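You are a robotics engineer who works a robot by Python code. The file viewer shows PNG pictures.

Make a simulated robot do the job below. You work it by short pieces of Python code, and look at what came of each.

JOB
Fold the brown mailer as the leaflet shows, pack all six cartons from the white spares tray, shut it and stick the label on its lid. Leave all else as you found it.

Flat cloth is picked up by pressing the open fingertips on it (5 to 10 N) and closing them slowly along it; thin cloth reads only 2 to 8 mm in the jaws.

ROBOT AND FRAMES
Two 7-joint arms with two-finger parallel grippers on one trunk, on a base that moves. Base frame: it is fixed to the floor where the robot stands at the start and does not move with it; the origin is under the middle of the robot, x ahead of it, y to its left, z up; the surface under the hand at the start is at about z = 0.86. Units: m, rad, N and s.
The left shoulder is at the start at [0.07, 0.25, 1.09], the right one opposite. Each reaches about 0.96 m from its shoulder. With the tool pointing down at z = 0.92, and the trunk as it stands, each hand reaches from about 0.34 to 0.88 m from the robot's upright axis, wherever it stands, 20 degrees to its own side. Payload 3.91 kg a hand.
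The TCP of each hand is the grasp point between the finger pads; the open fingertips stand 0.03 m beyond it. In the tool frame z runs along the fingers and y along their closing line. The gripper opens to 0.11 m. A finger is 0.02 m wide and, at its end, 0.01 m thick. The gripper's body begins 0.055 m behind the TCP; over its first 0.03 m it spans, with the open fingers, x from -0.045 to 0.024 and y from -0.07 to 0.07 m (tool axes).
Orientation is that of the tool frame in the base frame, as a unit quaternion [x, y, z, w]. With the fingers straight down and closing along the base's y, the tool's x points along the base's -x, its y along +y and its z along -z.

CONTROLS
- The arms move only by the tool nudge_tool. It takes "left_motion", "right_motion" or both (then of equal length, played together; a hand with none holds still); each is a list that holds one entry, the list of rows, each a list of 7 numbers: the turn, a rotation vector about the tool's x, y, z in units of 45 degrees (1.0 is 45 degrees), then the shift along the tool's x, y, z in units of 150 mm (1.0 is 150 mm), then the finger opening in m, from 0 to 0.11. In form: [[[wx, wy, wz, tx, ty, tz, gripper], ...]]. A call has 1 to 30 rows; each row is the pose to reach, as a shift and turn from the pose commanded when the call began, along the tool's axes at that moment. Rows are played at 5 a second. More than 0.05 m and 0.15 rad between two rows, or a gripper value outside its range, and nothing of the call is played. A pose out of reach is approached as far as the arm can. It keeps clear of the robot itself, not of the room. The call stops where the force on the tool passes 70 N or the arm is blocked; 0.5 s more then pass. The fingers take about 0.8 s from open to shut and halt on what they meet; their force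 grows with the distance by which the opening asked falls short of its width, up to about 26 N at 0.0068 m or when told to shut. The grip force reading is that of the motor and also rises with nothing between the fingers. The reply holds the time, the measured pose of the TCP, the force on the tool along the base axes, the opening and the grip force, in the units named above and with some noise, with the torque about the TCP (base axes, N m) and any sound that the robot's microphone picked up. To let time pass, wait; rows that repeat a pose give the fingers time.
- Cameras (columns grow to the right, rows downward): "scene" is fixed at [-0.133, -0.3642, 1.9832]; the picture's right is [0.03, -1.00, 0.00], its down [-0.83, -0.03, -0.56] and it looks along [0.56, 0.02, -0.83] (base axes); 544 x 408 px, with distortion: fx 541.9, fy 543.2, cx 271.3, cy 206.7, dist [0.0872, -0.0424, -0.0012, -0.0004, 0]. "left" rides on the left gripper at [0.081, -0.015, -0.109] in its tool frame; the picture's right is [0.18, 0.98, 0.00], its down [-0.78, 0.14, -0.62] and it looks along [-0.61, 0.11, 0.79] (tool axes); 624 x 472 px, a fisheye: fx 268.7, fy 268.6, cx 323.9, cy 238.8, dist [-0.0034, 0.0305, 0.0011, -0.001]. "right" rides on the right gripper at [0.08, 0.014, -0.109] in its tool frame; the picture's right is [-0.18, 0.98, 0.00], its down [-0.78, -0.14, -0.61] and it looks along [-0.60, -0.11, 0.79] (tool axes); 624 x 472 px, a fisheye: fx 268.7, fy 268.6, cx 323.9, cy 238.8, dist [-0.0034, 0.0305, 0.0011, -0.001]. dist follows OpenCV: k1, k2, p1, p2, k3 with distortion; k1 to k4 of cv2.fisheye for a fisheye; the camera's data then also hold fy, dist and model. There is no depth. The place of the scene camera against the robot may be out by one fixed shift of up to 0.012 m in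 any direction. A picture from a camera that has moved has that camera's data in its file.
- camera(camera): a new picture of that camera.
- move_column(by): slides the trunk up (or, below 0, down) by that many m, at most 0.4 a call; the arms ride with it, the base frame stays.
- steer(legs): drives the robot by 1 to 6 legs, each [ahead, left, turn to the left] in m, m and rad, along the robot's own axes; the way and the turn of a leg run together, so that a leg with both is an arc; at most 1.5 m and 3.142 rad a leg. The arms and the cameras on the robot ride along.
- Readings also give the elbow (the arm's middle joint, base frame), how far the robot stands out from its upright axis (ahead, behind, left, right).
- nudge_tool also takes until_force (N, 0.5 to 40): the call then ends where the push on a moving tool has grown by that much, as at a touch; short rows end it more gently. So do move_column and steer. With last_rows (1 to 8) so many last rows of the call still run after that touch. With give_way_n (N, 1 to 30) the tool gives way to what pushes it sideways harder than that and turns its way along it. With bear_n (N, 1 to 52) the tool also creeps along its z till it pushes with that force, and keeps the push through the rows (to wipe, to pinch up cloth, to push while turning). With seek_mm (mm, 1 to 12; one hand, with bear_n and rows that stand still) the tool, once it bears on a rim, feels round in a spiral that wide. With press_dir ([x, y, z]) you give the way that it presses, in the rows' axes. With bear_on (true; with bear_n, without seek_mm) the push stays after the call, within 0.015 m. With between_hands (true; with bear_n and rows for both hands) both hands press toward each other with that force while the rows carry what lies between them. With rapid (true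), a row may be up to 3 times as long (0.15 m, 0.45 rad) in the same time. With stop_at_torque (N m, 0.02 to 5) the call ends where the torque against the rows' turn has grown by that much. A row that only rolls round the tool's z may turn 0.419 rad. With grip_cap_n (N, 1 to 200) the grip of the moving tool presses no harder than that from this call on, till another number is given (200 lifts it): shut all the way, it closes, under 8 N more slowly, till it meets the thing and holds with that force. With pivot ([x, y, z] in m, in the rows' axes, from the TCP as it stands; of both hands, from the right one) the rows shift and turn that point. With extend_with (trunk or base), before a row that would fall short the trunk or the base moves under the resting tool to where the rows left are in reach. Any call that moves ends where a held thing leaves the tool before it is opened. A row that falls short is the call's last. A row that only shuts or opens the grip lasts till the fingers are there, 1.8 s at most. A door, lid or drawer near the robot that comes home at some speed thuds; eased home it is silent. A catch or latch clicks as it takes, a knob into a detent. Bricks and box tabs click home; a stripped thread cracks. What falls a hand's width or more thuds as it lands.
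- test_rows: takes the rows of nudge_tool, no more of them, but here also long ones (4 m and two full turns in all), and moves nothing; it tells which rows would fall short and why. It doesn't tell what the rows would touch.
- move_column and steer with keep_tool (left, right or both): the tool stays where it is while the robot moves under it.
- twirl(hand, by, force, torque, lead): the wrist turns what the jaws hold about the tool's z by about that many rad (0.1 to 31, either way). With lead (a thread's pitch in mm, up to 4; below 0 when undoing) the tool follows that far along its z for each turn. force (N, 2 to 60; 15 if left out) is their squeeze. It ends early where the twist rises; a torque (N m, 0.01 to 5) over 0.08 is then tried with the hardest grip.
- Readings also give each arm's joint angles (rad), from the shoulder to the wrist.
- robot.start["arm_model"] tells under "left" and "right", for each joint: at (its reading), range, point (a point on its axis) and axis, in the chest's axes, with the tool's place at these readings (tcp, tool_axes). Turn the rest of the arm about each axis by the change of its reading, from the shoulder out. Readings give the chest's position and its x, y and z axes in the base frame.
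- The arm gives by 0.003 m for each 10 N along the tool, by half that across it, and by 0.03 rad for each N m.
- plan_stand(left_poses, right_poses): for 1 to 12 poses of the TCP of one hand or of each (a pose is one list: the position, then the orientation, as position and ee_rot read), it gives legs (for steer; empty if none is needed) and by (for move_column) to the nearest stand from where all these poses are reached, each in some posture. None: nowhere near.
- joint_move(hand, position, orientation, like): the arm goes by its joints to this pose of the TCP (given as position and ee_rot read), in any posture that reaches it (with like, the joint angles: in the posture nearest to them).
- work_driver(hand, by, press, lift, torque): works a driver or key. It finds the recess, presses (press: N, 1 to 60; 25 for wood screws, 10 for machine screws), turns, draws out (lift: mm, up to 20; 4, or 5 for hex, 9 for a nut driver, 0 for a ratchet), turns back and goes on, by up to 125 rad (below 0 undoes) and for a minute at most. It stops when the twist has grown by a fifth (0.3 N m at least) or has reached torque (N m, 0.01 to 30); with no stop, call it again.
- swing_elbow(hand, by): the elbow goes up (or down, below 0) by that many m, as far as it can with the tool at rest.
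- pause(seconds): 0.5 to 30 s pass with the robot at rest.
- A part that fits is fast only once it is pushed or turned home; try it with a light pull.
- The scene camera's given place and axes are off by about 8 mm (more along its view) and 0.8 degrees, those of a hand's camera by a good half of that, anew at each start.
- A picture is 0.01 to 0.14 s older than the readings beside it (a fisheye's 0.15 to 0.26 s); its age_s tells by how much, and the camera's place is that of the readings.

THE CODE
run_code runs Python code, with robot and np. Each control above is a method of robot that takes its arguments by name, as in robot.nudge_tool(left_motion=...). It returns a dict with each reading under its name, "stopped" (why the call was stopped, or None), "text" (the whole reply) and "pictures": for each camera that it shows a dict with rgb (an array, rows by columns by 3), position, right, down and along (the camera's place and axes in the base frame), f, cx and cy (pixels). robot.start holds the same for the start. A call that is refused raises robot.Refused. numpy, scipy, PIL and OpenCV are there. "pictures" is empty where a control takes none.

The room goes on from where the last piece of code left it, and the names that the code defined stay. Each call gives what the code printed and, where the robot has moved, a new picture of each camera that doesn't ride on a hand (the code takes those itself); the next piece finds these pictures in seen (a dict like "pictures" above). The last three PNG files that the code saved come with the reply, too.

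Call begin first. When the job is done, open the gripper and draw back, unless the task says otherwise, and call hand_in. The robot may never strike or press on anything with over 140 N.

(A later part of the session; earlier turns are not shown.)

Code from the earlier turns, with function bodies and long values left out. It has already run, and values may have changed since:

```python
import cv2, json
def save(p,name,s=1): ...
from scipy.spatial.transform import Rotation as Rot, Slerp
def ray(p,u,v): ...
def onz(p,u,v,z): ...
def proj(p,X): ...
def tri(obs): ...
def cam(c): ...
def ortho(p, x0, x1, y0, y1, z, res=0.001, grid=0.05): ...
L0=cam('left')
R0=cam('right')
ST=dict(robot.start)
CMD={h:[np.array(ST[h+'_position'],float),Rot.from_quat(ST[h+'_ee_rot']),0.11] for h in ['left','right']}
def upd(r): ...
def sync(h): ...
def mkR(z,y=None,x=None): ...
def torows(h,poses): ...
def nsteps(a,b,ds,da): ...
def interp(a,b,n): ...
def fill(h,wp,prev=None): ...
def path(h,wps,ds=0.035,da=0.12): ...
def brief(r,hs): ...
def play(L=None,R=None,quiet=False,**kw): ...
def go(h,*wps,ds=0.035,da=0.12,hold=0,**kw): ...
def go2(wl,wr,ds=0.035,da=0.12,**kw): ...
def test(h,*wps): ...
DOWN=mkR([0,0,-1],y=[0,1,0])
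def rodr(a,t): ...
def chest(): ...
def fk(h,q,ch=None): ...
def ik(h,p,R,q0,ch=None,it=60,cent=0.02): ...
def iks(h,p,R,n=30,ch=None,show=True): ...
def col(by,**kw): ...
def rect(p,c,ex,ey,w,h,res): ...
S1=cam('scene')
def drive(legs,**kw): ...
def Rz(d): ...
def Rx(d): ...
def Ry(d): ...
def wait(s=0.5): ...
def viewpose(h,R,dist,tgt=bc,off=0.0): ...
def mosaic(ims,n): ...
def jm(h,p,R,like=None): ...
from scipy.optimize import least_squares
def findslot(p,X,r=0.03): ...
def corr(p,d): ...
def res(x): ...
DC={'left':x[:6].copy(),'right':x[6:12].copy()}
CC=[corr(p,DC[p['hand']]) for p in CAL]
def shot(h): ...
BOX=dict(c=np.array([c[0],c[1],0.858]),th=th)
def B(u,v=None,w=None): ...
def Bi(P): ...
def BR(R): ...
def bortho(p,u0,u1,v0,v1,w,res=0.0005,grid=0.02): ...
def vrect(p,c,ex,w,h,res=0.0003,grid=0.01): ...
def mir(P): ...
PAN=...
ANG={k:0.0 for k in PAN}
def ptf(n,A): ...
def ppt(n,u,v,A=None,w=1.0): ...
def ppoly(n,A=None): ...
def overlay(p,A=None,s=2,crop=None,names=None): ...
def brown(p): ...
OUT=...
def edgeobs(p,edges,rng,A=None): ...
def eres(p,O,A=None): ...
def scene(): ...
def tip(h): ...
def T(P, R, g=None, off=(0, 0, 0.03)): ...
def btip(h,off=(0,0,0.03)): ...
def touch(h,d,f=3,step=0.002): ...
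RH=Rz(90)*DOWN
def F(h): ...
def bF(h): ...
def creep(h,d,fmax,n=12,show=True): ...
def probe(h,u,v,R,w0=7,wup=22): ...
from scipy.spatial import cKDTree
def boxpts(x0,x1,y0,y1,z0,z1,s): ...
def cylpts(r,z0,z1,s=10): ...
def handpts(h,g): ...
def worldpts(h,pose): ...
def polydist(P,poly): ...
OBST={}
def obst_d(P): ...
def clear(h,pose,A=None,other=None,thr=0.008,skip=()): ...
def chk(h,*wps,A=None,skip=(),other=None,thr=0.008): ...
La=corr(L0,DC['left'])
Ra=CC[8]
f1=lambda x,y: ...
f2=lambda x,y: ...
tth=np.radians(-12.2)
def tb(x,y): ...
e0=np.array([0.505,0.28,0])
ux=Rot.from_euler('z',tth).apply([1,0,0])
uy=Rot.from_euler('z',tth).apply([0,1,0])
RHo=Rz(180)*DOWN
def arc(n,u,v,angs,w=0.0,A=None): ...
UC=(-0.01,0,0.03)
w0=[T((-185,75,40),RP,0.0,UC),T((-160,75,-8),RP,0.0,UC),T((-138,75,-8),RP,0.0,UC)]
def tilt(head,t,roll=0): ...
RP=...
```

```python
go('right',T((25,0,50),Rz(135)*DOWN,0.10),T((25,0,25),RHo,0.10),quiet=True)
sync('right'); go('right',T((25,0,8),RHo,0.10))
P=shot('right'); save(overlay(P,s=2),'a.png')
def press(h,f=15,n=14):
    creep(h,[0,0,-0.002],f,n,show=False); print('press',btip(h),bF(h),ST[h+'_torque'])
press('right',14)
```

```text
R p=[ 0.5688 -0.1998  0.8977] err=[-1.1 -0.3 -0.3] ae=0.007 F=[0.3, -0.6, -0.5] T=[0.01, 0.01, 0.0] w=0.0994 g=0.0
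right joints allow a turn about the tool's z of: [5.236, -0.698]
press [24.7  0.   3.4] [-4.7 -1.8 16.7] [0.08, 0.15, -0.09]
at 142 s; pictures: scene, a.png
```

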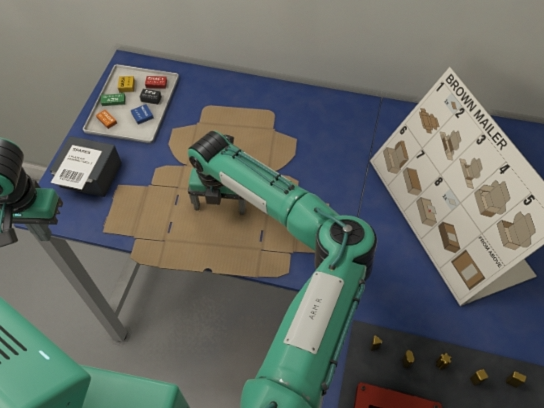

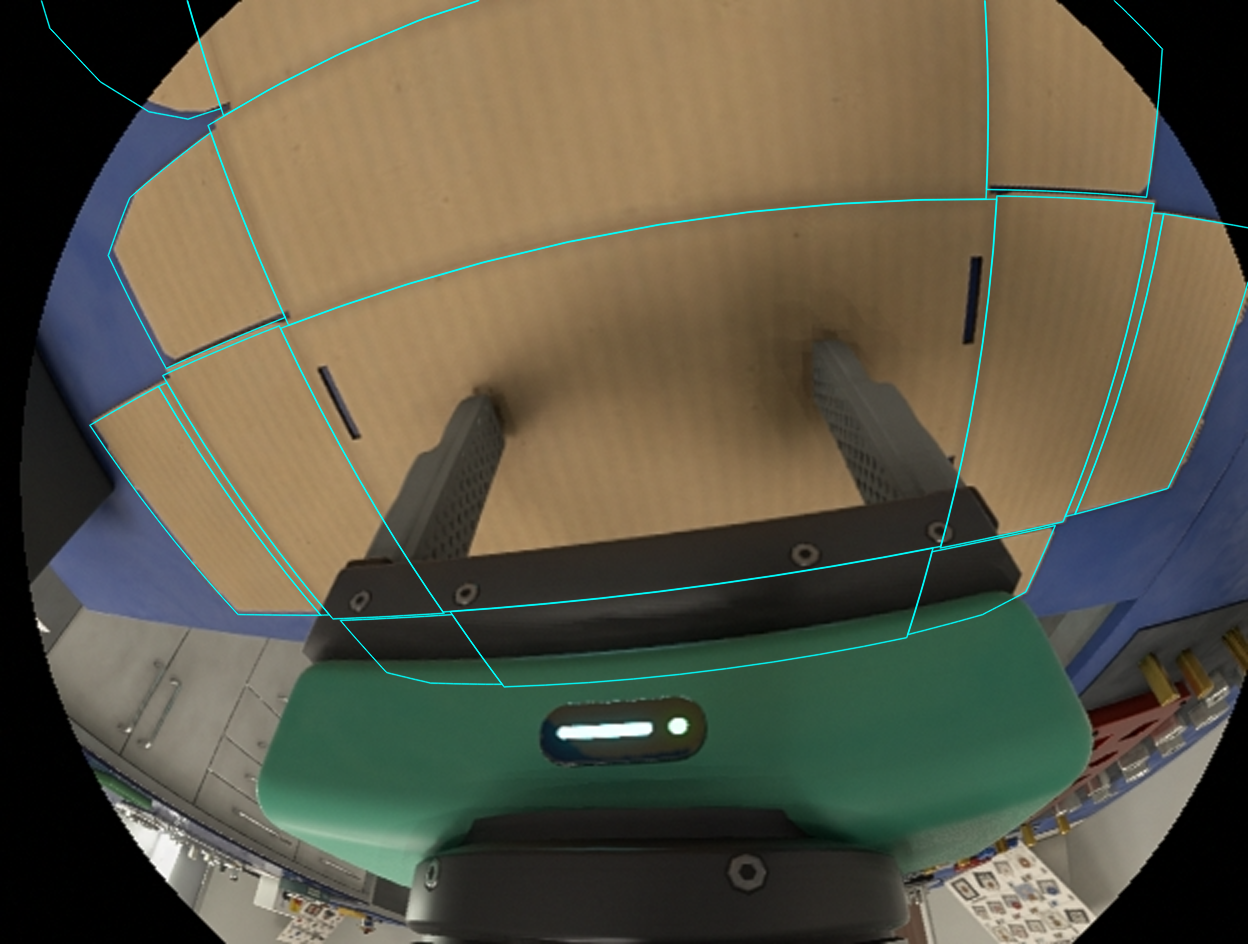

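```python
RP=tilt(-8,45,0)
sync('left')
w0=[T((-185,88,80),RP,0.0,UC),T((-162,88,-9),RP,0.0,UC)]
chk('left',*w0)
go('left',*w0)
P=shot('left'); print(btip('left',UC)); save(overlay(P,s=2),'a.png')
```

```text
chk left {}
L p=[ 0.3638 -0.0918  0.864 ] err=[ 1.1 -0.6 -1.1] ae=0.007 F=[-0.2, 0.1, 0.4] T=[0.04, -0.01, -0.01] w=0.0 g=20.5
left joints allow a turn about the tool's z of: [5.585, -2.618]
[-160.6   87.3  -10.4]
at 145 s; pictures: scene, a.png
```

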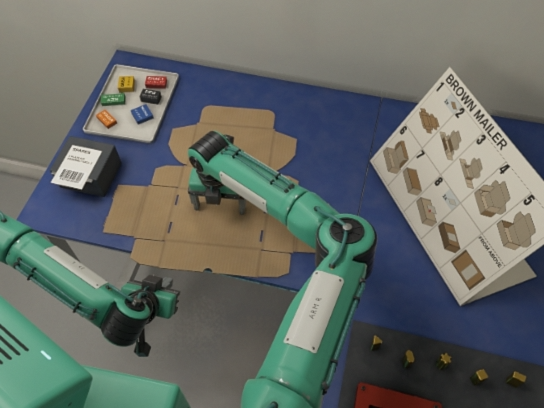

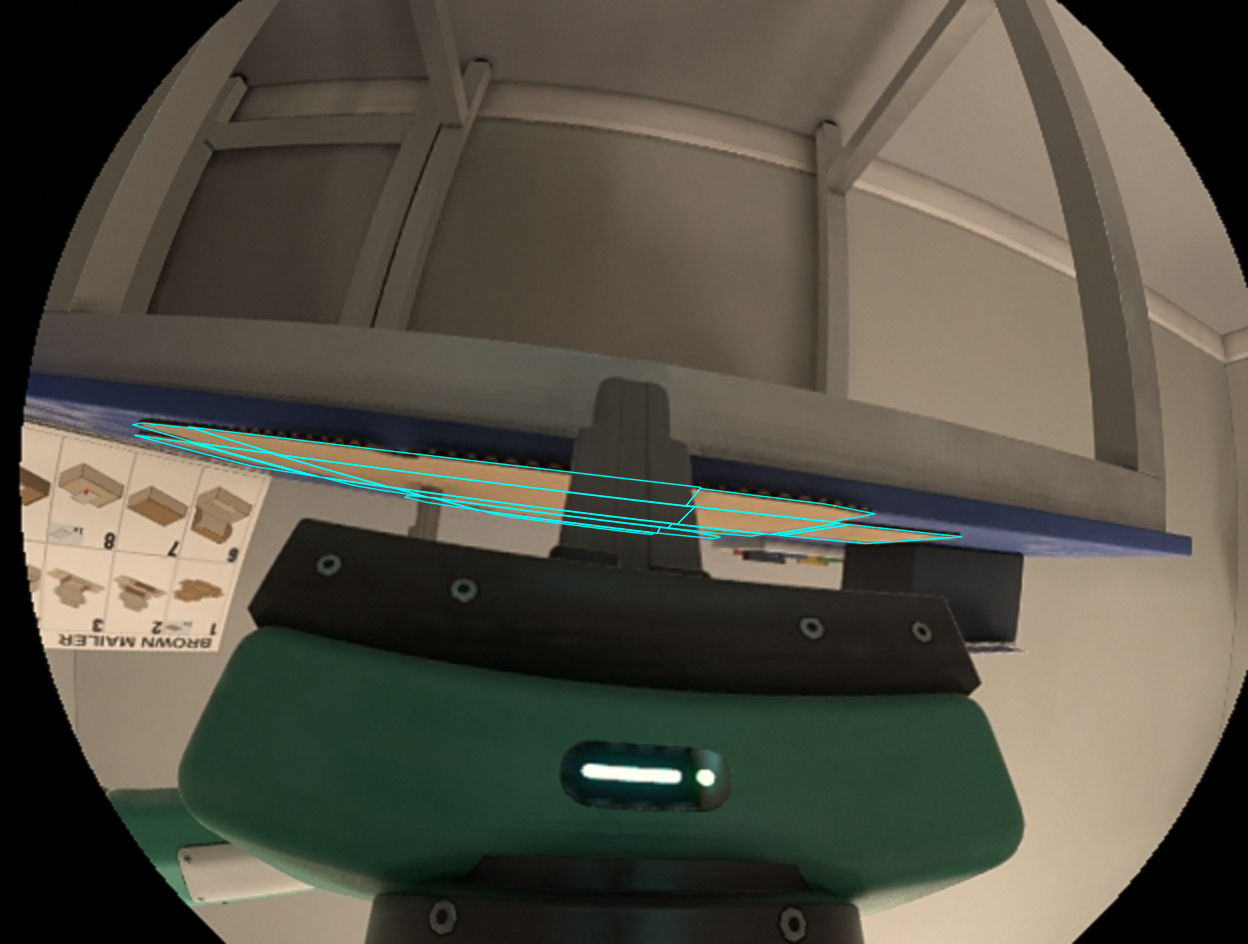

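```python
def ptf(n,A):
    par,hp,ax,_=PAN[n]
    if par is None: return np.eye(3),np.zeros(3)
    R,t=ptf(par,A); Q=rodr(np.array([ax[0],ax[1],0.]),np.radians(A[n])); h=np.array([hp[0],hp[1],1.5])/1000
    return R@Q,R@(h-Q@h)+t
def ppoly(n,A=None):
    R,t=ptf(n,A or ANG); return np.array([R@np.array([u/1000,v/1000,0.0015])+t for u,v in PAN[n][3]])
def step(h,*wps,off=(0,0,0.03),ds=0.008,da=0.08,hold=4,**kw):
    r=go(h,*wps,ds=ds,da=da,hold=hold,quiet=True,**kw)
    o='left' if h=='right' else 'right'
    snd=[l for l in r['text'].split('\n') if not l.startswith(('time','left','right','trunk travel','robot x','stands out','chest'))]
    print(h[0],btip(h,off),bF(h),'| other',btip(o),bF(o),snd if snd else ''); return r
step('left',T((-138,88,-9),RP,0.0,UC),off=UC)
step('left',T((-137,88,0),RP,0.0,UC),off=UC)
for a in (10,20,30,45):
    step('left',*[T(p,RP,0.0,UC) for p in arc('F',-135,88,[a-5,a])],off=UC)
P=shot('left'); ANG['F']=45; save(overlay(P,s=2),'a.png')
```

```text
l [-135.7   85.2   -9.9] [-0.5  0.3 -0.2] | other [24.8  0.   3.4] [-3.6 -2.3 17.4] 
l [-135.4   85.8   -2.1] [-0.6  0.4 -1.6] | other [24.8  0.   3.4] [-3.4 -2.5 16.4] 
l [-132.5   86.     8.9] [-2.5  0.5 -3.4] | other [26.6 -0.2  3.5] [-1.9 -2.2 17.2] 
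l [-129.9   86.4   20.3] [-2.9  0.5 -3.6] | other [26.9 -0.1  3.5] [-1.1 -0.9 16.1] 
l [-125.9   86.6   28.9] [-4.5  1.6 -2.4] | other [27.  -0.   3.5] [-0.3 -0.4 16.5] 
l [-114.9   87.2   43.1] [-2.  -0.5 -2.7] | other [27.1 -0.   3.5] [-0.5 -0.8 16. ]
at 154 s; pictures: scene, a.png
```

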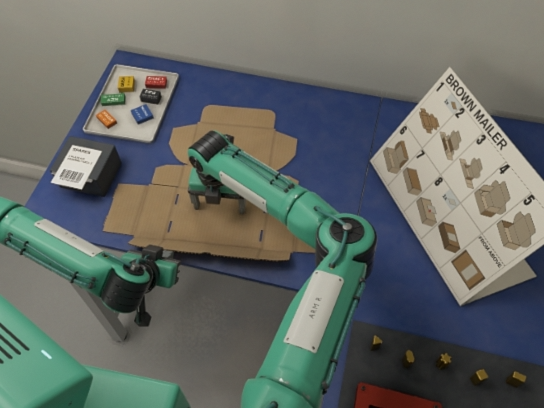

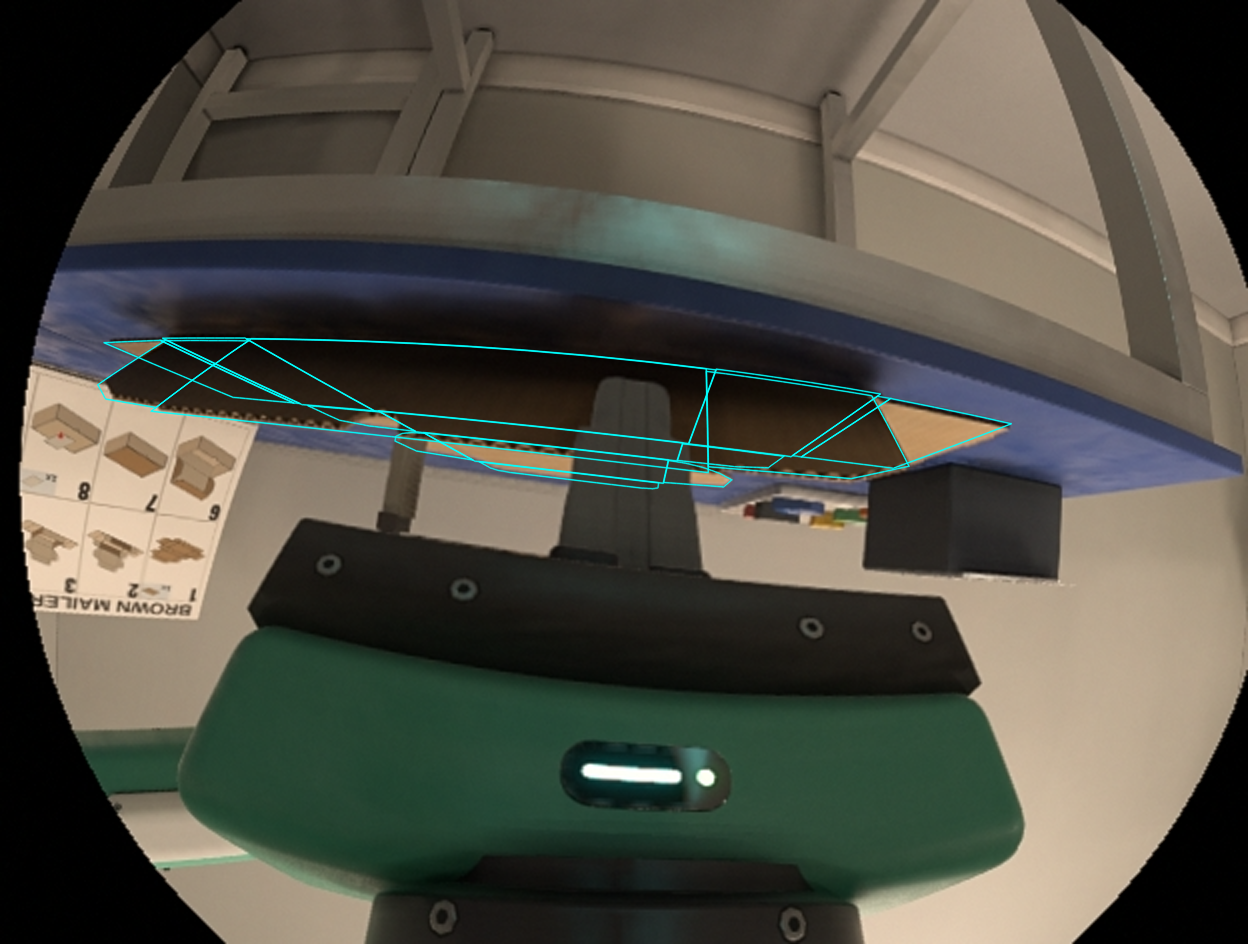

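```python
for a in (60,75,90):
    step('left',*[T(p,RP,0.0,UC) for p in arc('F',-135,88,[a-7,a])],off=UC)
Pa=scene()
for a in (80,70,60,45):
    step('left',*[T(p,RP,0.0,UC) for p in arc('F',-135,88,[a])],off=UC)
P=shot('left'); ANG['F']=60; save(overlay(P,s=2),'a.png')
```

```text
l [-105.8   84.5   51.9] [-2.9 -0.6 -2.7] | other [27.1 -0.   3.5] [-0.3 -1.4 16.5] 
l [-89.8  84.5  58.6] [-3.3 -0.7 -1.7] | other [27.1 -0.   3.5] [-0.6 -0.3 16.4] 
l [-75.7  84.7  62.7] [-2.3  1.  -0.6] | other [27.1 -0.   3.5] [-0.5 -0.8 16.1] 
l [-85.4  85.8  61.2] [-2.7  0.1  0.3] | other [27.1 -0.   3.5] [-0.2 -0.1 15.9] 
l [-95.   87.2  58.1] [-0.8  0.1 -0.7] | other [27.2 -0.   3.5] [-1.2 -0.7 16.4] 
l [-104.3   85.3   53.6] [-0.   0.6 -0.3] | other [27.2 -0.   3.5] [-0.9 -0.9 16.5] 
l [-116.6   85.4   42.1] [0.4 0.4 0. ] | other [27.2 -0.   3.5] [-0.5 -0.6 16.4]
at 164 s; pictures: scene, a.png
```

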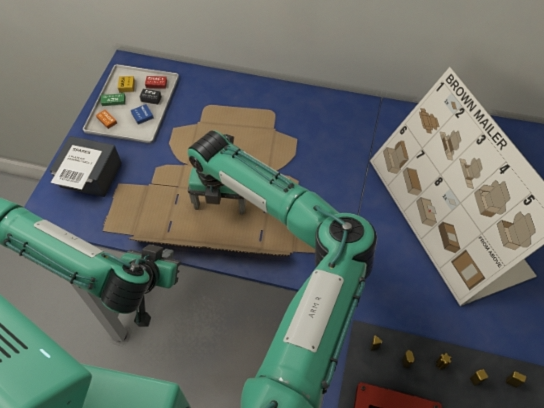

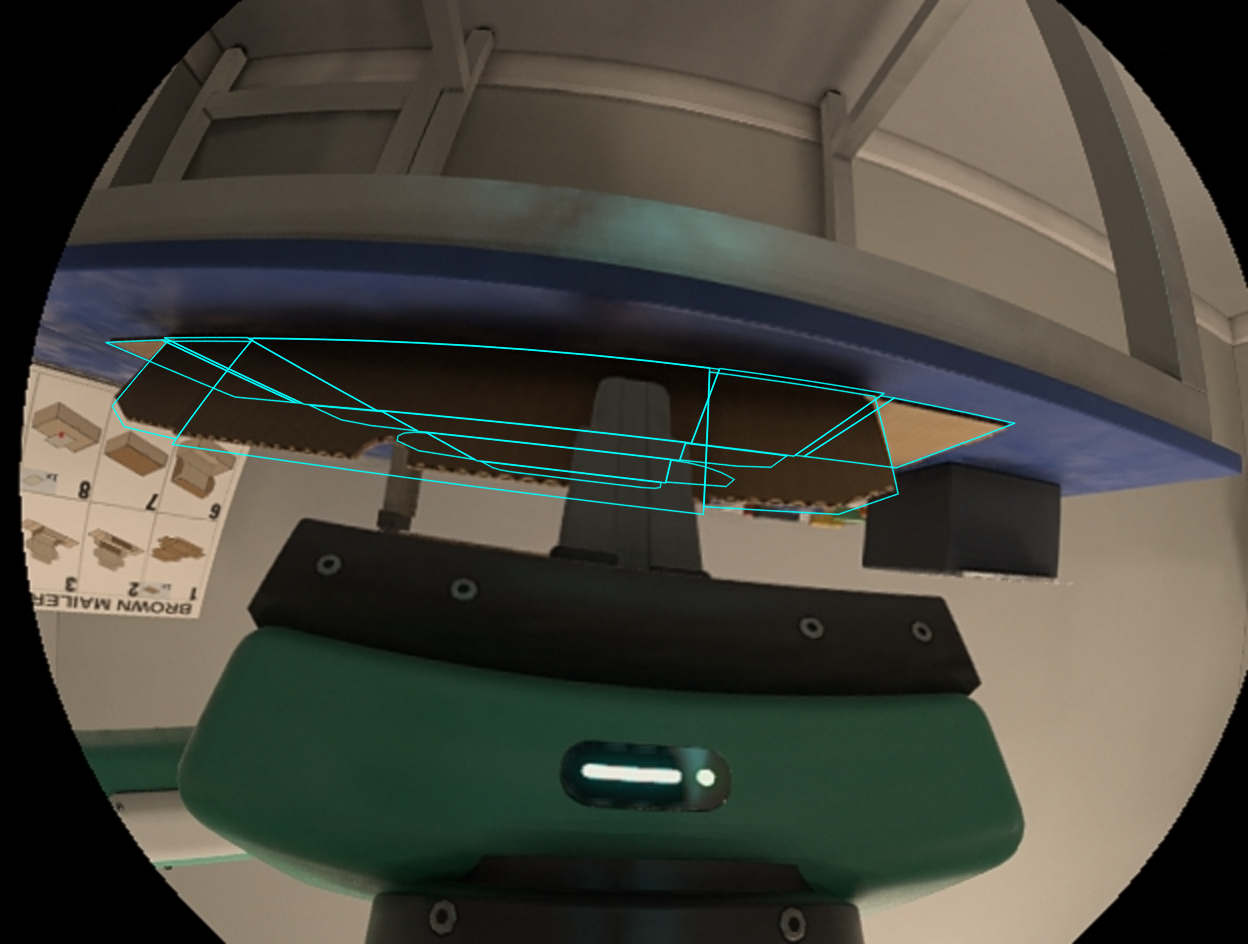

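```python
def pick(p,name,vals,s=3,crop=None,names=None,A=None):
    im=cv2.resize(p['rgb'],None,fx=s,fy=s,interpolation=cv2.INTER_CUBIC).copy()
    cols=[(255,0,0),(0,255,0),(0,255,255),(255,0,255),(255,255,0),(255,255,255)]
    for k,a in enumerate(vals):
        A2=dict(A or ANG); A2[name]=a
        for n in (names or [name]):
            P=ppoly(n,A2); Q=np.vstack([np.linspace(P[i],P[(i+1)%len(P)],10) for i in range(len(P))])
            uv=(proj(p,B(Q))+0.5)*s-0.5
            for q in uv: cv2.circle(im,tuple(np.round(q*8).astype(int).tolist()),10,cols[k],-1,cv2.LINE_AA,3)
    if crop: im=im[int(crop[1]*s):int(crop[3]*s),int(crop[0]*s):int(crop[2]*s)].copy()
    for k,a in enumerate(vals): cv2.putText(im,str(a),(10+60*k,25),0,0.7,cols[k],2)
    return im
def gam(p,g=0.6):
    q=dict(p); q['rgb']=(255*(p['rgb']/255.)**g).astype(np.uint8); return q
save(pick(gam(P),'F',[50,55,60],crop=(30,150,480,290),names=['F','eFL','eFR']),'a.png')
w=[T(p,RP,0.0,UC) for p in arc('F',-135,88,range(50,126,5),w=-1)]
chk('left',*w,skip=('-F','-eF'))
step('left',*w[:12],off=UC);step('left',*w[12:],off=UC)
for a in (110,100,90,80,60):
    step('left',*[T(p,RP,0.0,UC) for p in arc('F',-135,88,[a])],off=UC)
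P=shot('left'); save(pick(gam(P),'F',[75,82,90],crop=(30,150,480,290),names=['F','eFL','eFR']),'b.png')
S=scene(); save(pick(S,'F',[75,82,90],s=5,crop=(90,190,340,290),names=['F','eFL','eFR']),'c.png')
```

```text
chk left {}
l [-60.3  85.6  62. ] [-3.7 -1.3  0.8] | other [27.1 -0.   3.5] [ 0.1  0.  15.5] 
l [-39.7  85.6  54.8] [-3.5 -0.8  0.8] | other [27.2 -0.   3.5] [-0.  -1.  16.7] 
l [-53.   85.9  59.7] [-1.7 -1.3  1.6] | other [27.2 -0.   3.5] [ 0.4 -0.7 16.2] 
l [-64.1  84.7  61.5] [-1.5  0.4 -0.8] | other [27.2 -0.   3.5] [-0.6 -1.1 16.8] 
l [-73.2  87.8  61.9] [-0.3  0.5 -0.8] | other [27.2 -0.   3.5] [ 0.2 -0.4 17.5] 
l [-84.6  84.9  61.3] [-0.   0.5 -0.3] | other [27.2 -0.   3.5] [-0.7 -1.6 16.3] 
l [-104.6   85.6   53.3] [ 0.5 -0.5 -0.1] | other [27.2 -0.   3.5] [-0.2 -0.6 17. ]
at 176 s; pictures: scene, a.png, b.png, c.png
```

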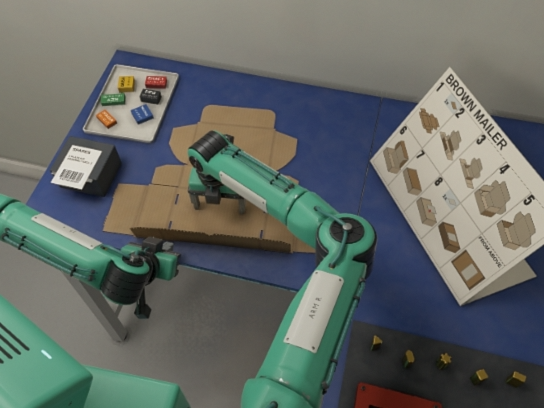

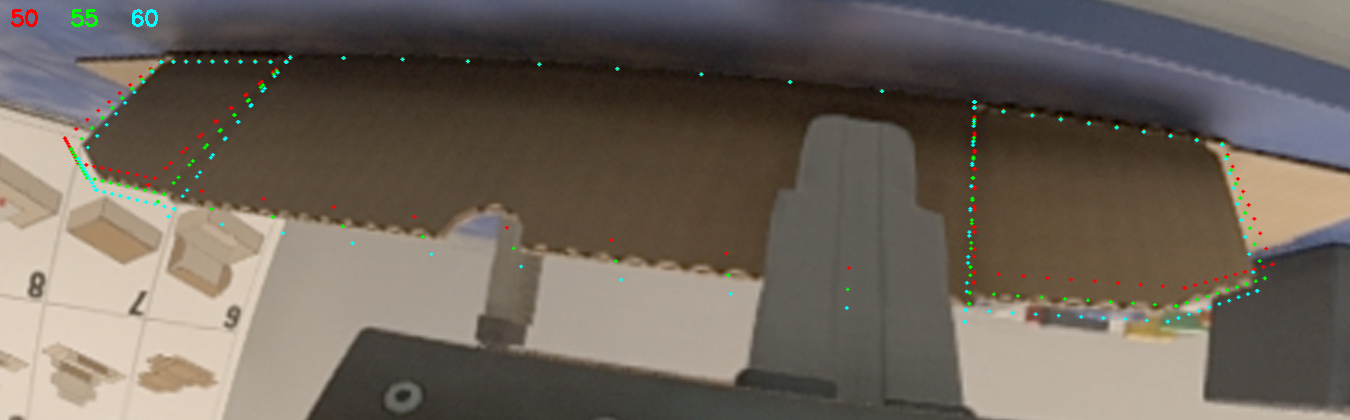

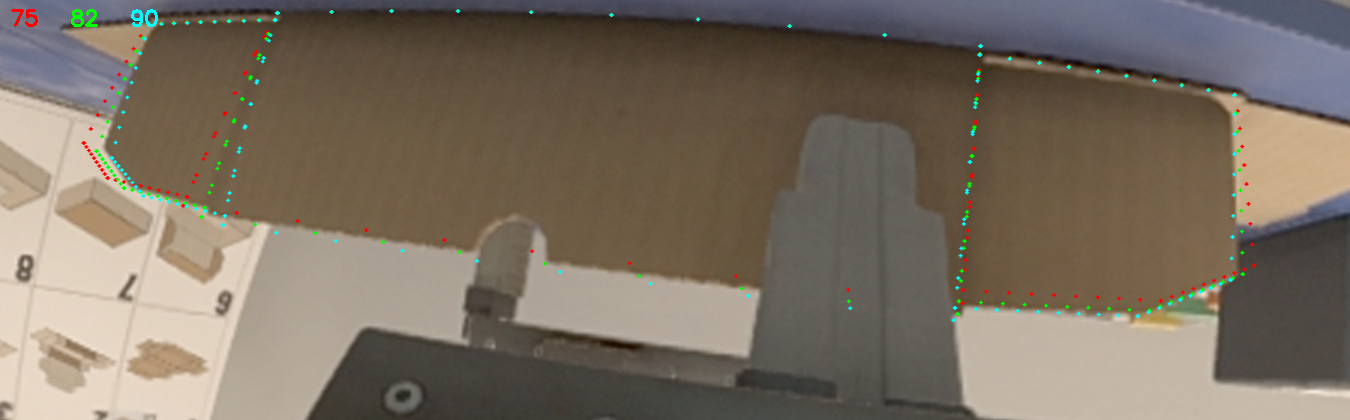

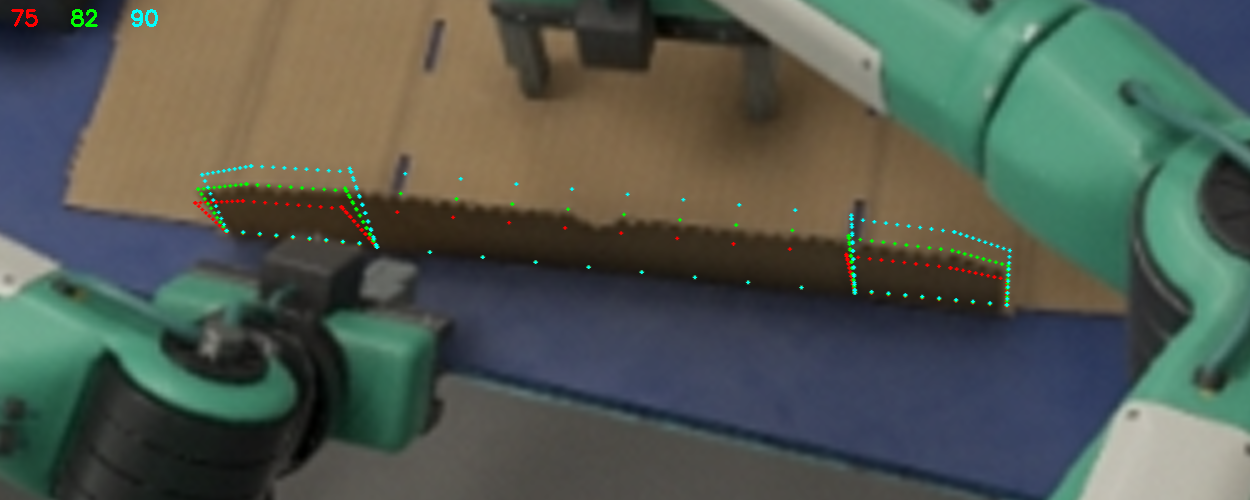

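```python
w=[T(p,RP,0.0,UC) for p in arc('F',-133,88,range(80,137,4),w=-0.5)]
step('left',*w,off=UC,hold=8)
step('left',*[T(p,RP,0.0,UC) for p in arc('F',-135,88,[120,100,80,65])],off=UC)
wait(3)
P=shot('left'); save(pick(gam(P),'F',[85,90,95],crop=(30,150,480,290),names=['F','eFL','eFR']),'b.png')
S=scene(); save(pick(S,'F',[85,90,95],s=5,crop=(90,190,340,290),names=['F','eFL','eFR','iL']),'c.png')
```

```text
l [-32.4  86.5  45.9] [-2.4  0.   3.4] | other [27.2 -0.   3.5] [ 1.3 -1.  16.6] 
l [-100.4   85.6   57.1] [-0.1  0.8 -0.3] | other [27.2 -0.   3.5] [ 0.2 -0.8 16.2]
at 188 s; pictures: scene, b.png, c.png
```

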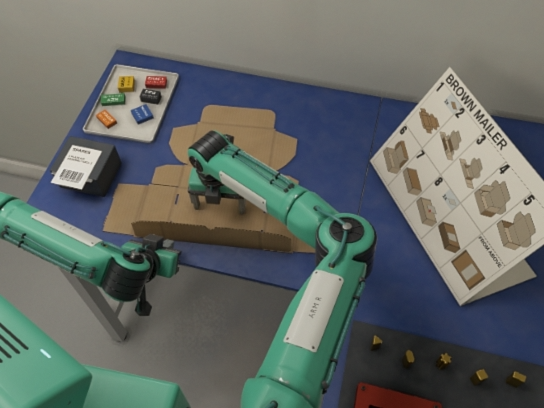

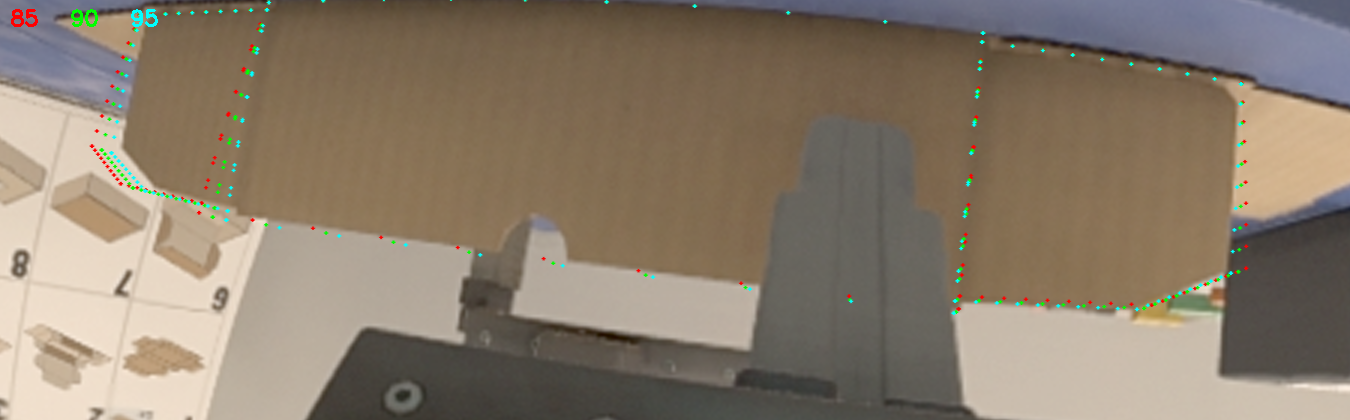

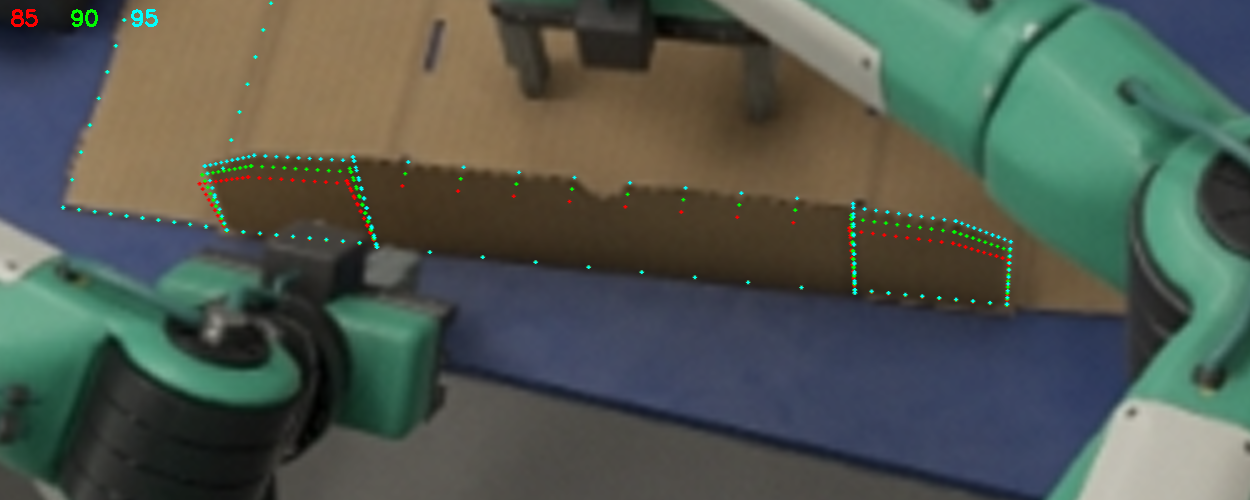

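```python
ANG['F']=95
def up(h,dz,**kw):
    return go(h,(CMD[h][0]+[0,0,dz],),**kw)
up('right',0.012,ds=0.004,quiet=True); sync('right'); up('right',0.12,quiet=True)
sync('left'); go('left',T((-140,88,90),RP,0.0,UC),T((-140,120,150),RP,0.0,UC),T((-120,140,170),Rz(-60)*DOWN,0.05),quiet=True)
go('right',T((0,-130,170),Rz(90)*DOWN,0.0),T((-100,-200,170),Rz(0)*DOWN,0.0))
drive([[0.12,0,0]])
S=scene(); save(overlay(S,s=4,crop=(60,70,360,310)),'a.png')
```

```text
R p=[ 0.4293 -0.3876  1.0592] err=[-0.4  1.6 -0.8] ae=0.005 F=[-0.1, -0.1, 0.9] T=[-0.01, 0.01, -0.02] w=0.0 g=20.5
right joints allow a turn about the tool's z of: [2.094, -3.84]
L p=[ 0.5509 -0.0693  1.062 ] err=[0. 0. 0.] ae=0.000 F=[-0.2, 0.0, -0.5] T=[-0.01, 0.0, 0.0] w=0.0499 g=0.1
R p=[ 0.5466 -0.4073  1.0577] err=[0. 0. 0.] ae=0.000 F=[0.2, -0.8, 0.5] T=[-0.02, 0.03, -0.01] w=0.0 g=20.2
[0.0368, -0.0763, -0.175] [0.0425, -0.0772, 1.2248]
at 203 s; pictures: scene, a.png
```

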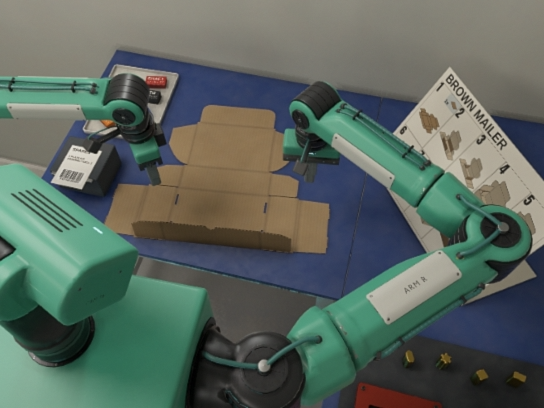

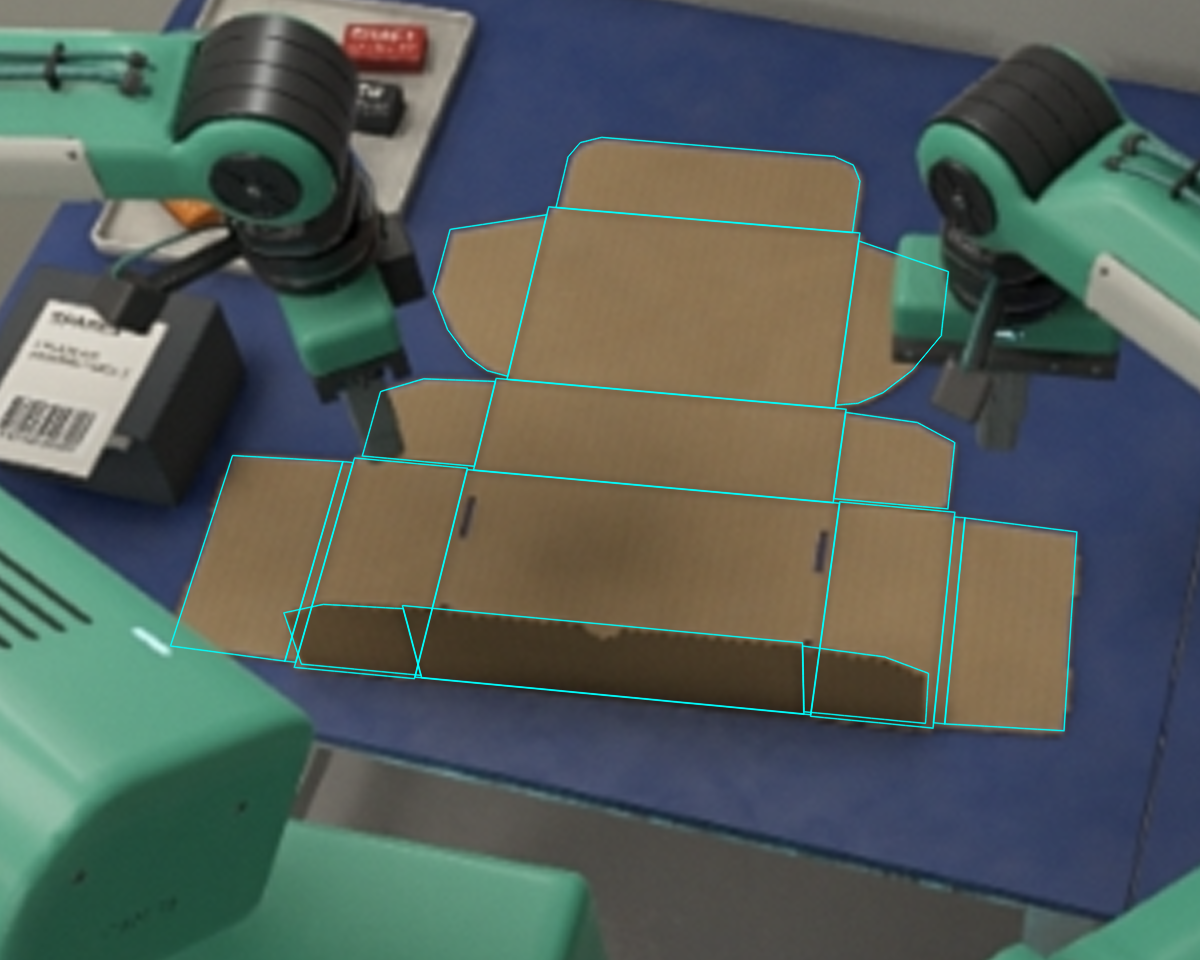

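```python
d=DC['scene']
O=edgeobs(corr(S1,d),OUT,3,{k:0 for k in PAN})
d=least_squares(lambda d:np.r_[eres(corr(S1,d),O,{k:0 for k in PAN}),d[:3]/0.01*0.3,d[3:]/0.014*0.3],d,loss='soft_l1',f_scale=0.4).x; DC['scene']=d; print(d)
sync('left');sync('right')
LP=Rz(-90)*DOWN
wl=[T((-70,25,100),LP,0.03),T((-70,25,30),LP,0.03)]
chk('left',*wl); test('left',*wl)
LC=(0.01,0,0.03)
def rt(hd,t): return Rz(hd)*Ry(-t)*Rz(-180)*DOWN
wr=[T((100,-230,150),Rz(-60)*DOWN),T((225,-195,60),rt(82,45),0.0,LC),T((225,-190,19),rt(82,45),0.0,LC)]
chk('right',*wr)
A=dict(ANG)
wk=[T(p,rt(82+min(a,20)*0.4,45),0.0,LC) for a,p in zip(range(10,150,10),arc('K',225,-155,range(10,150,10)))]
test('right',*wr,*wk)
for w in wr[-1:]+wk[::3]:
    q,e,P=ik('right',w[0],w[1],[1.5,0.5,-1.6,1.3,1.8,-1.2,2.4]); print(q.round(2),e<1e-3,P[3],P[5],obst_d(np.linspace(P[3],P[5],20))['leaf'])
```

```text
[-0.0081  0.0107  0.0022 -0.018  -0.0066  0.0012]
chk left {}
every row is in reach
chk right {'wrist-leaf': (-33.0, 27), 'fp-table': (4.9, 31), 'fm-table': (4.9, 31)}
every row is in reach
[ 1.16  0.53 -1.24  0.82  2.03 -1.25  1.67] True [ 0.3545 -0.5747  1.091 ] [ 0.7193 -0.5634  1.0274] 0.016427091299775362
[ 1.18  0.49 -1.25  0.83  2.02 -1.27  1.67] True [ 0.3665 -0.5605  1.093 ] [ 0.7312 -0.5304  1.0346] 0.04454193629338
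[ 1.25  0.61 -1.27  1.06  2.06 -1.32  1.77] True [ 0.3469 -0.5987  1.1243] [ 0.7104 -0.5292  1.1055] 0.04525951934333197
[ 1.28  0.79 -1.3   1.39  2.08 -1.26  1.93] True [ 0.2982 -0.6488  1.1468] [ 0.6472 -0.5243  1.1508] 0.0664511096946875
[ 1.28  0.97 -1.34  1.69  2.09 -1.16  2.03] True [ 0.2401 -0.6871  1.1595] [ 0.5699 -0.5182  1.1584] 0.06801348225735342
[ 1.21  1.11 -1.39  1.9   2.06 -1.04  2.04] True [ 0.1867 -0.7089  1.16  ] [ 0.4992 -0.5127  1.1262] 0.07335071231467878
at 203 s; pictures: scene
```

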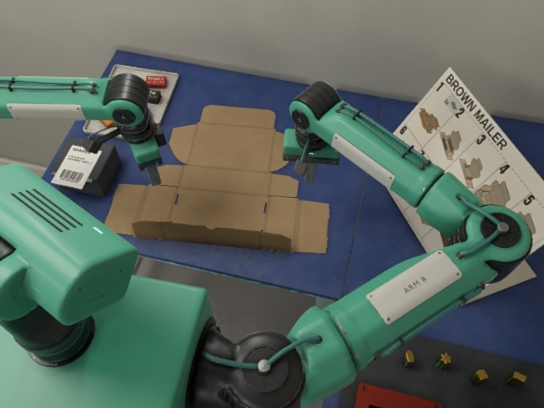

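```python
Sc=corr(S1,DC['scene']); R0c=corr(R0,DC['right'])
tl=tri([(Sc,448.8,66.8),(CC[8],73,393)]); bl=tri([(Sc,370.2,159.8),(CC[8],154,261)]); br=tri([(Sc,460.3,304.3),(R0c,107.3,164.3)]); print(tl,bl,br,onz(Sc,536,275,0.86))
tl,bl,br=tl[0],bl[0],br[0]
lx=(br-bl)/np.linalg.norm(br-bl); ln=np.cross(lx,tl-bl); ln/=np.linalg.norm(ln); ln*=np.sign(ln[1]); print(ln)
a,b=np.meshgrid(np.linspace(0,1,45),np.linspace(0,1,32)); LEAF=bl+a.reshape(-1,1)*(br-bl)+b.reshape(-1,1)*(tl-bl)
hn=np.array([ln[0],ln[1],0]);hn/=np.linalg.norm(hn); LEAF=np.vstack([LEAF,LEAF-2*((LEAF-tl)@hn)[:,None]*hn]); LT=cKDTree(LEAF)
del OBST['leaf']
_od=obst_d
def obst_d(P):
    o=_od(P); o['leaf']=LT.query(P[::3],distance_upper_bound=0.3)[0].min(); return o
def armchk(h,*wps):
    q=ST[h+'_joint angles']; worst={}
    for P in path(h,wps,0.04,0.2):
        q,e,J=ik(h,P[0],P[1],q)
        pts=np.vstack([np.linspace(J[2],J[3],30),np.linspace(J[3],J[5],30)])
        for k,v in obst_d(pts).items(): worst[k]=min(worst.get(k,9),round(v-0.055,3))
    print('arm',h,{k:float(v) for k,v in worst.items() if v<0.08},q.round(2))
chk('right',*wr,*wk,skip=('-d','-lid','-e','-K')); armchk('right',*wr,*wk)
```

```text
(array([ 0.7857, -0.7128,  1.1211]), [0.0019, 0.0019]) (array([ 0.7223, -0.5752,  0.8622]), [0.0048, 0.0048]) (array([ 0.3402, -0.7445,  0.8568]), [0.0007, 0.0007]) [ 0.4156 -0.9195  0.86  ]
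[-0.3556  0.7864  0.5051]
chk right {'fp-table': (4.9, 31), 'fm-table': (4.9, 31)}
arm right {'leaf': 0.049} [ 0.88  1.09 -1.03  1.94  1.92 -1.13  2.1 ]
at 203 s; pictures: none, as the robot has not moved
```

```python
def fine(h,wp,tol=0.0007):
    for i in range(2):
        sync(h)
        if np.linalg.norm(CMD[h][0]-wp[0])<tol and (CMD[h][1].inv()*wp[1]).magnitude()<0.004: break
        go(h,wp,hold=2,quiet=True)
go('right',*wr[:2],quiet=True); sync('right')
go('left',wl[0],quiet=True); fine('left',wl[0]); go('left',wl[1],ds=0.012)
go('left',(None,None,0.012),hold=2,quiet=True)
go('left',(None,None,0.0),hold=5)
P=shot('right'); save(overlay(P,s=2),'a.png')
```

```text
L p=[ 0.4764 -0.1671  0.9186] err=[-0.7  0.1 -1.4] ae=0.006 F=[0.4, 0.7, -0.6] T=[-0.06, 0.01, -0.02] w=0.0298 g=0.2
left joints allow a turn about the tool's z of: [3.142, -2.967]
L p=[ 0.4759 -0.1671  0.919 ] err=[-1.2  0.1 -1. ] ae=0.007 F=[0.4, -0.3, 0.1] T=[-0.04, -0.06, -0.01] w=0.0027 g=26.5
left joints allow a turn about the tool's z of: [3.142, -2.967]
at 215 s; pictures: scene, a.png
```

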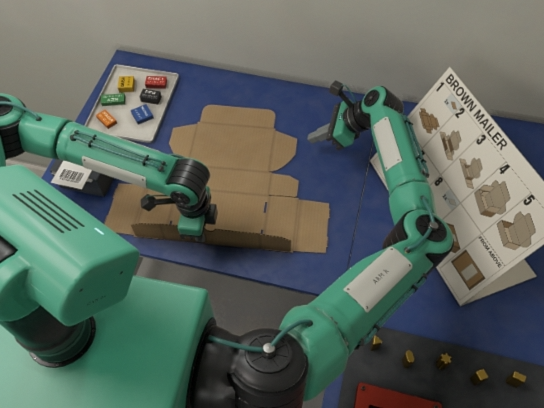

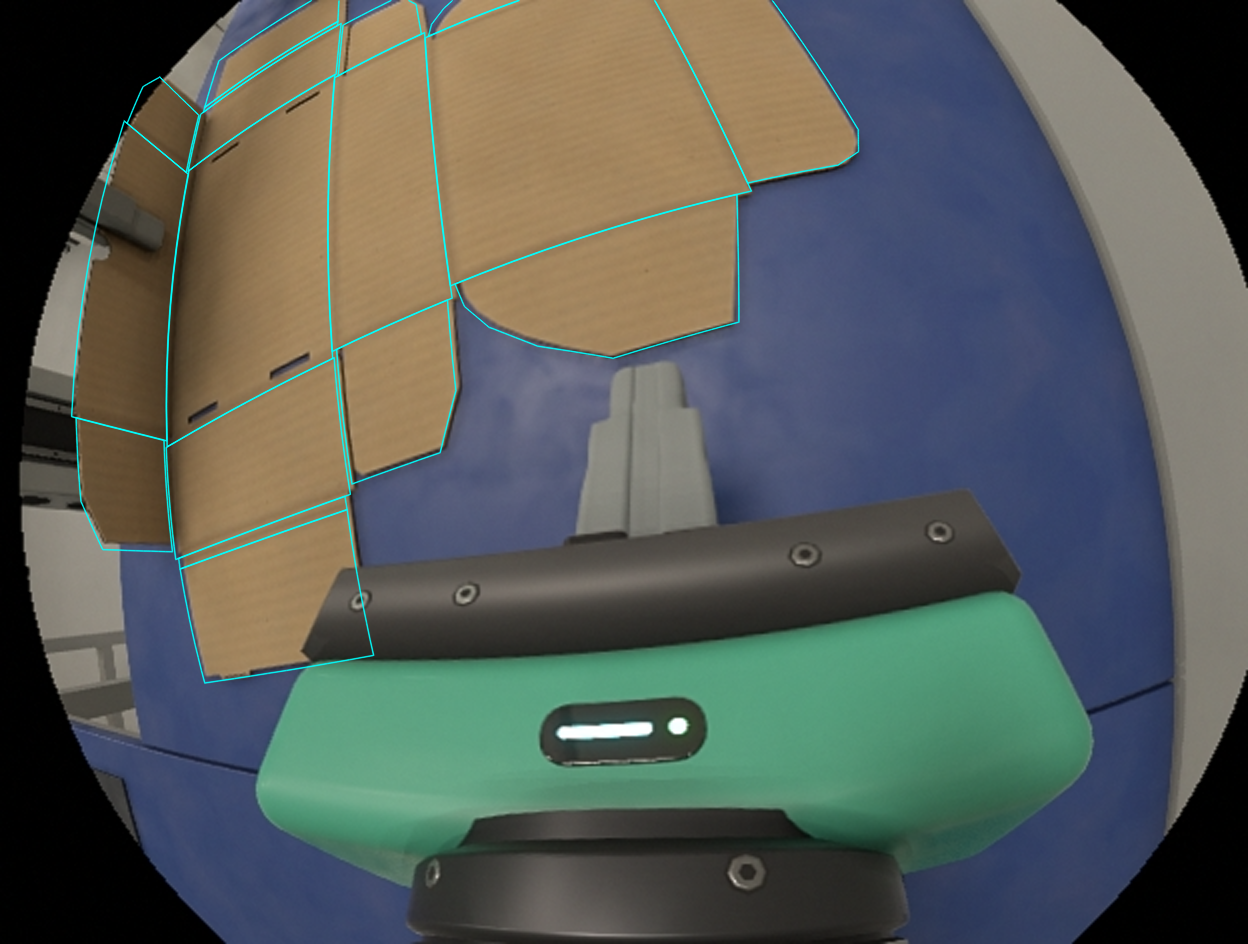

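```python
def rotabout(pose,c_mm,Rb):
    c=B(np.array(c_mm)/1000); Z=Rot.from_euler('z',BOX['th']); Rw=Z*Rb*Z.inv()
    return (c+Rw.apply(pose[0]-c),Rw*pose[1],pose[2])
G0=tuple(CMD['left'])
G1=rotabout(G0,(359,101,0),Ry(5.5)*Rx(-7))
step('left',G1,ds=0.006,da=0.02)
go('right',wr[2],ds=0.01); fine('right',wr[2]); print(btip('right',LC))
P=shot('right'); save(overlay(P,s=2,names=['dR']),'a.png')
```

```text
l [-65.3  29.8  79. ] [-0.4 -0.4 -0.1] | other [ 223.4 -202.2   52.1] [-0.3 -0.4  0.1] 
R p=[ 0.7469 -0.4313  0.8909] err=[-1.5  0.8 -2.2] ae=0.007 F=[0.0, 0.2, -0.2] T=[0.03, -0.02, -0.02] w=0.0 g=20.8
right joints allow a turn about the tool's z of: [1.396, -4.712]
[ 225.  -190.7   20.5]
at 222 s; pictures: scene, a.png
```

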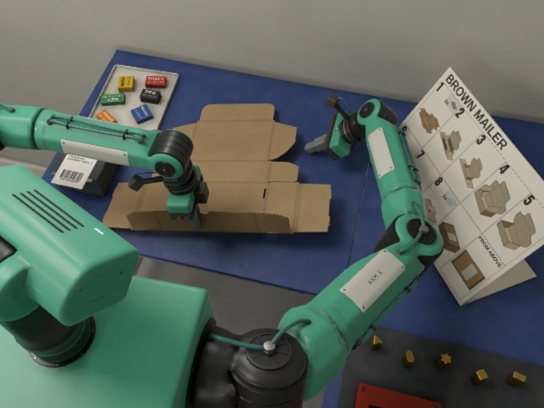

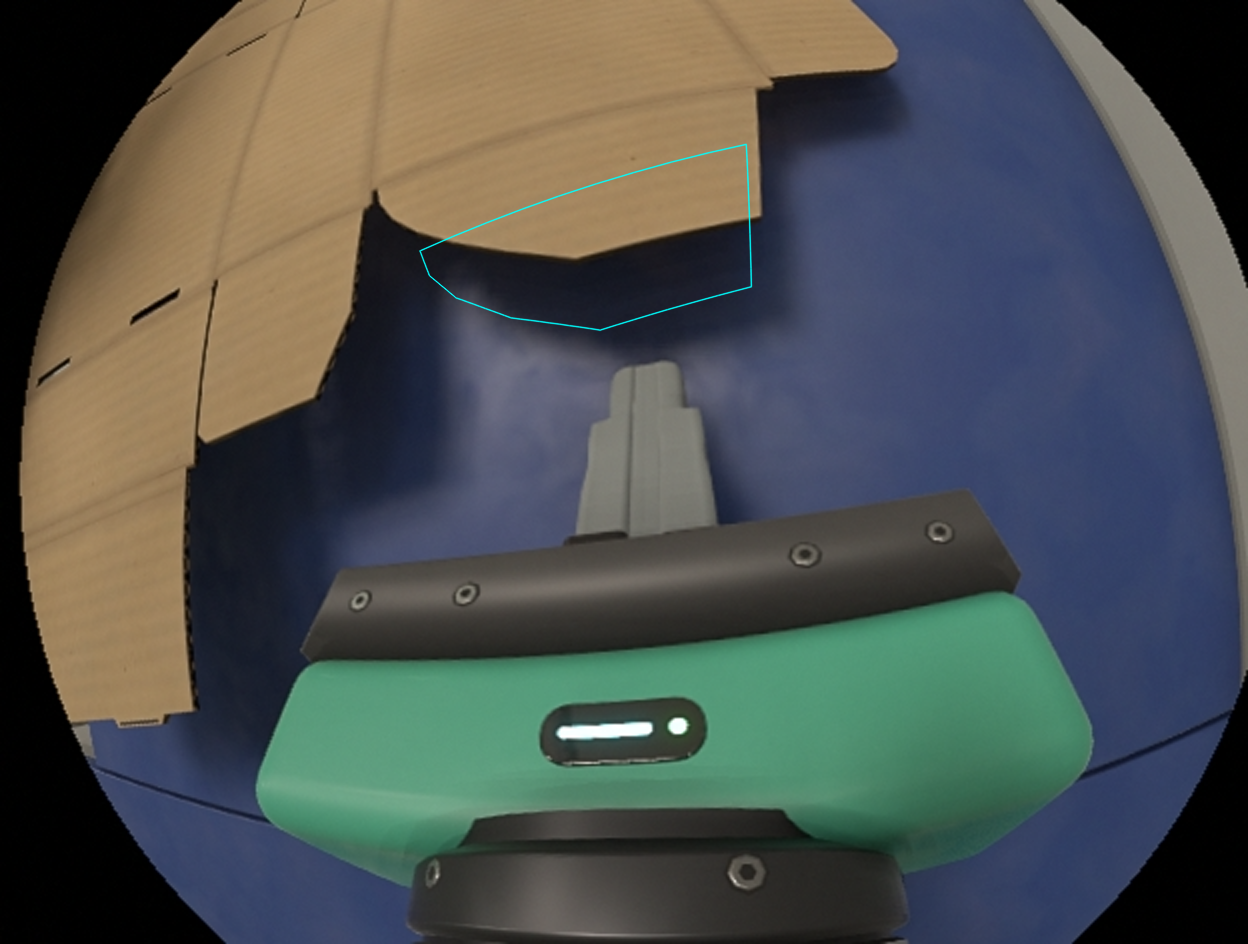

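```python
step('right',T((230,-150,19),rt(85,45),0.0,LC),off=LC)
step('left',G0,ds=0.006,da=0.02)
go('left',(None,None,0.03),hold=3,quiet=True)
sync('left'); up('left',0.065,ds=0.015,quiet=True)
P=shot('right'); save(overlay(P,s=2),'a.png')
S=scene(); save(overlay(S,s=4,crop=(60,70,360,310)),'b.png')
```

```text
r [ 229.3 -150.2   19.6] [-0.4 -1.   0. ] | other [-65.3  29.9  79. ] [-0.1  0.6 -0.3] 
l [-71.5  24.7  28.6] [-0.3  1.5 -0.2] | other [ 228.5 -156.6   11.4] [ 0.4 -0.3  0.2]
at 229 s; pictures: scene, a.png, b.png
```

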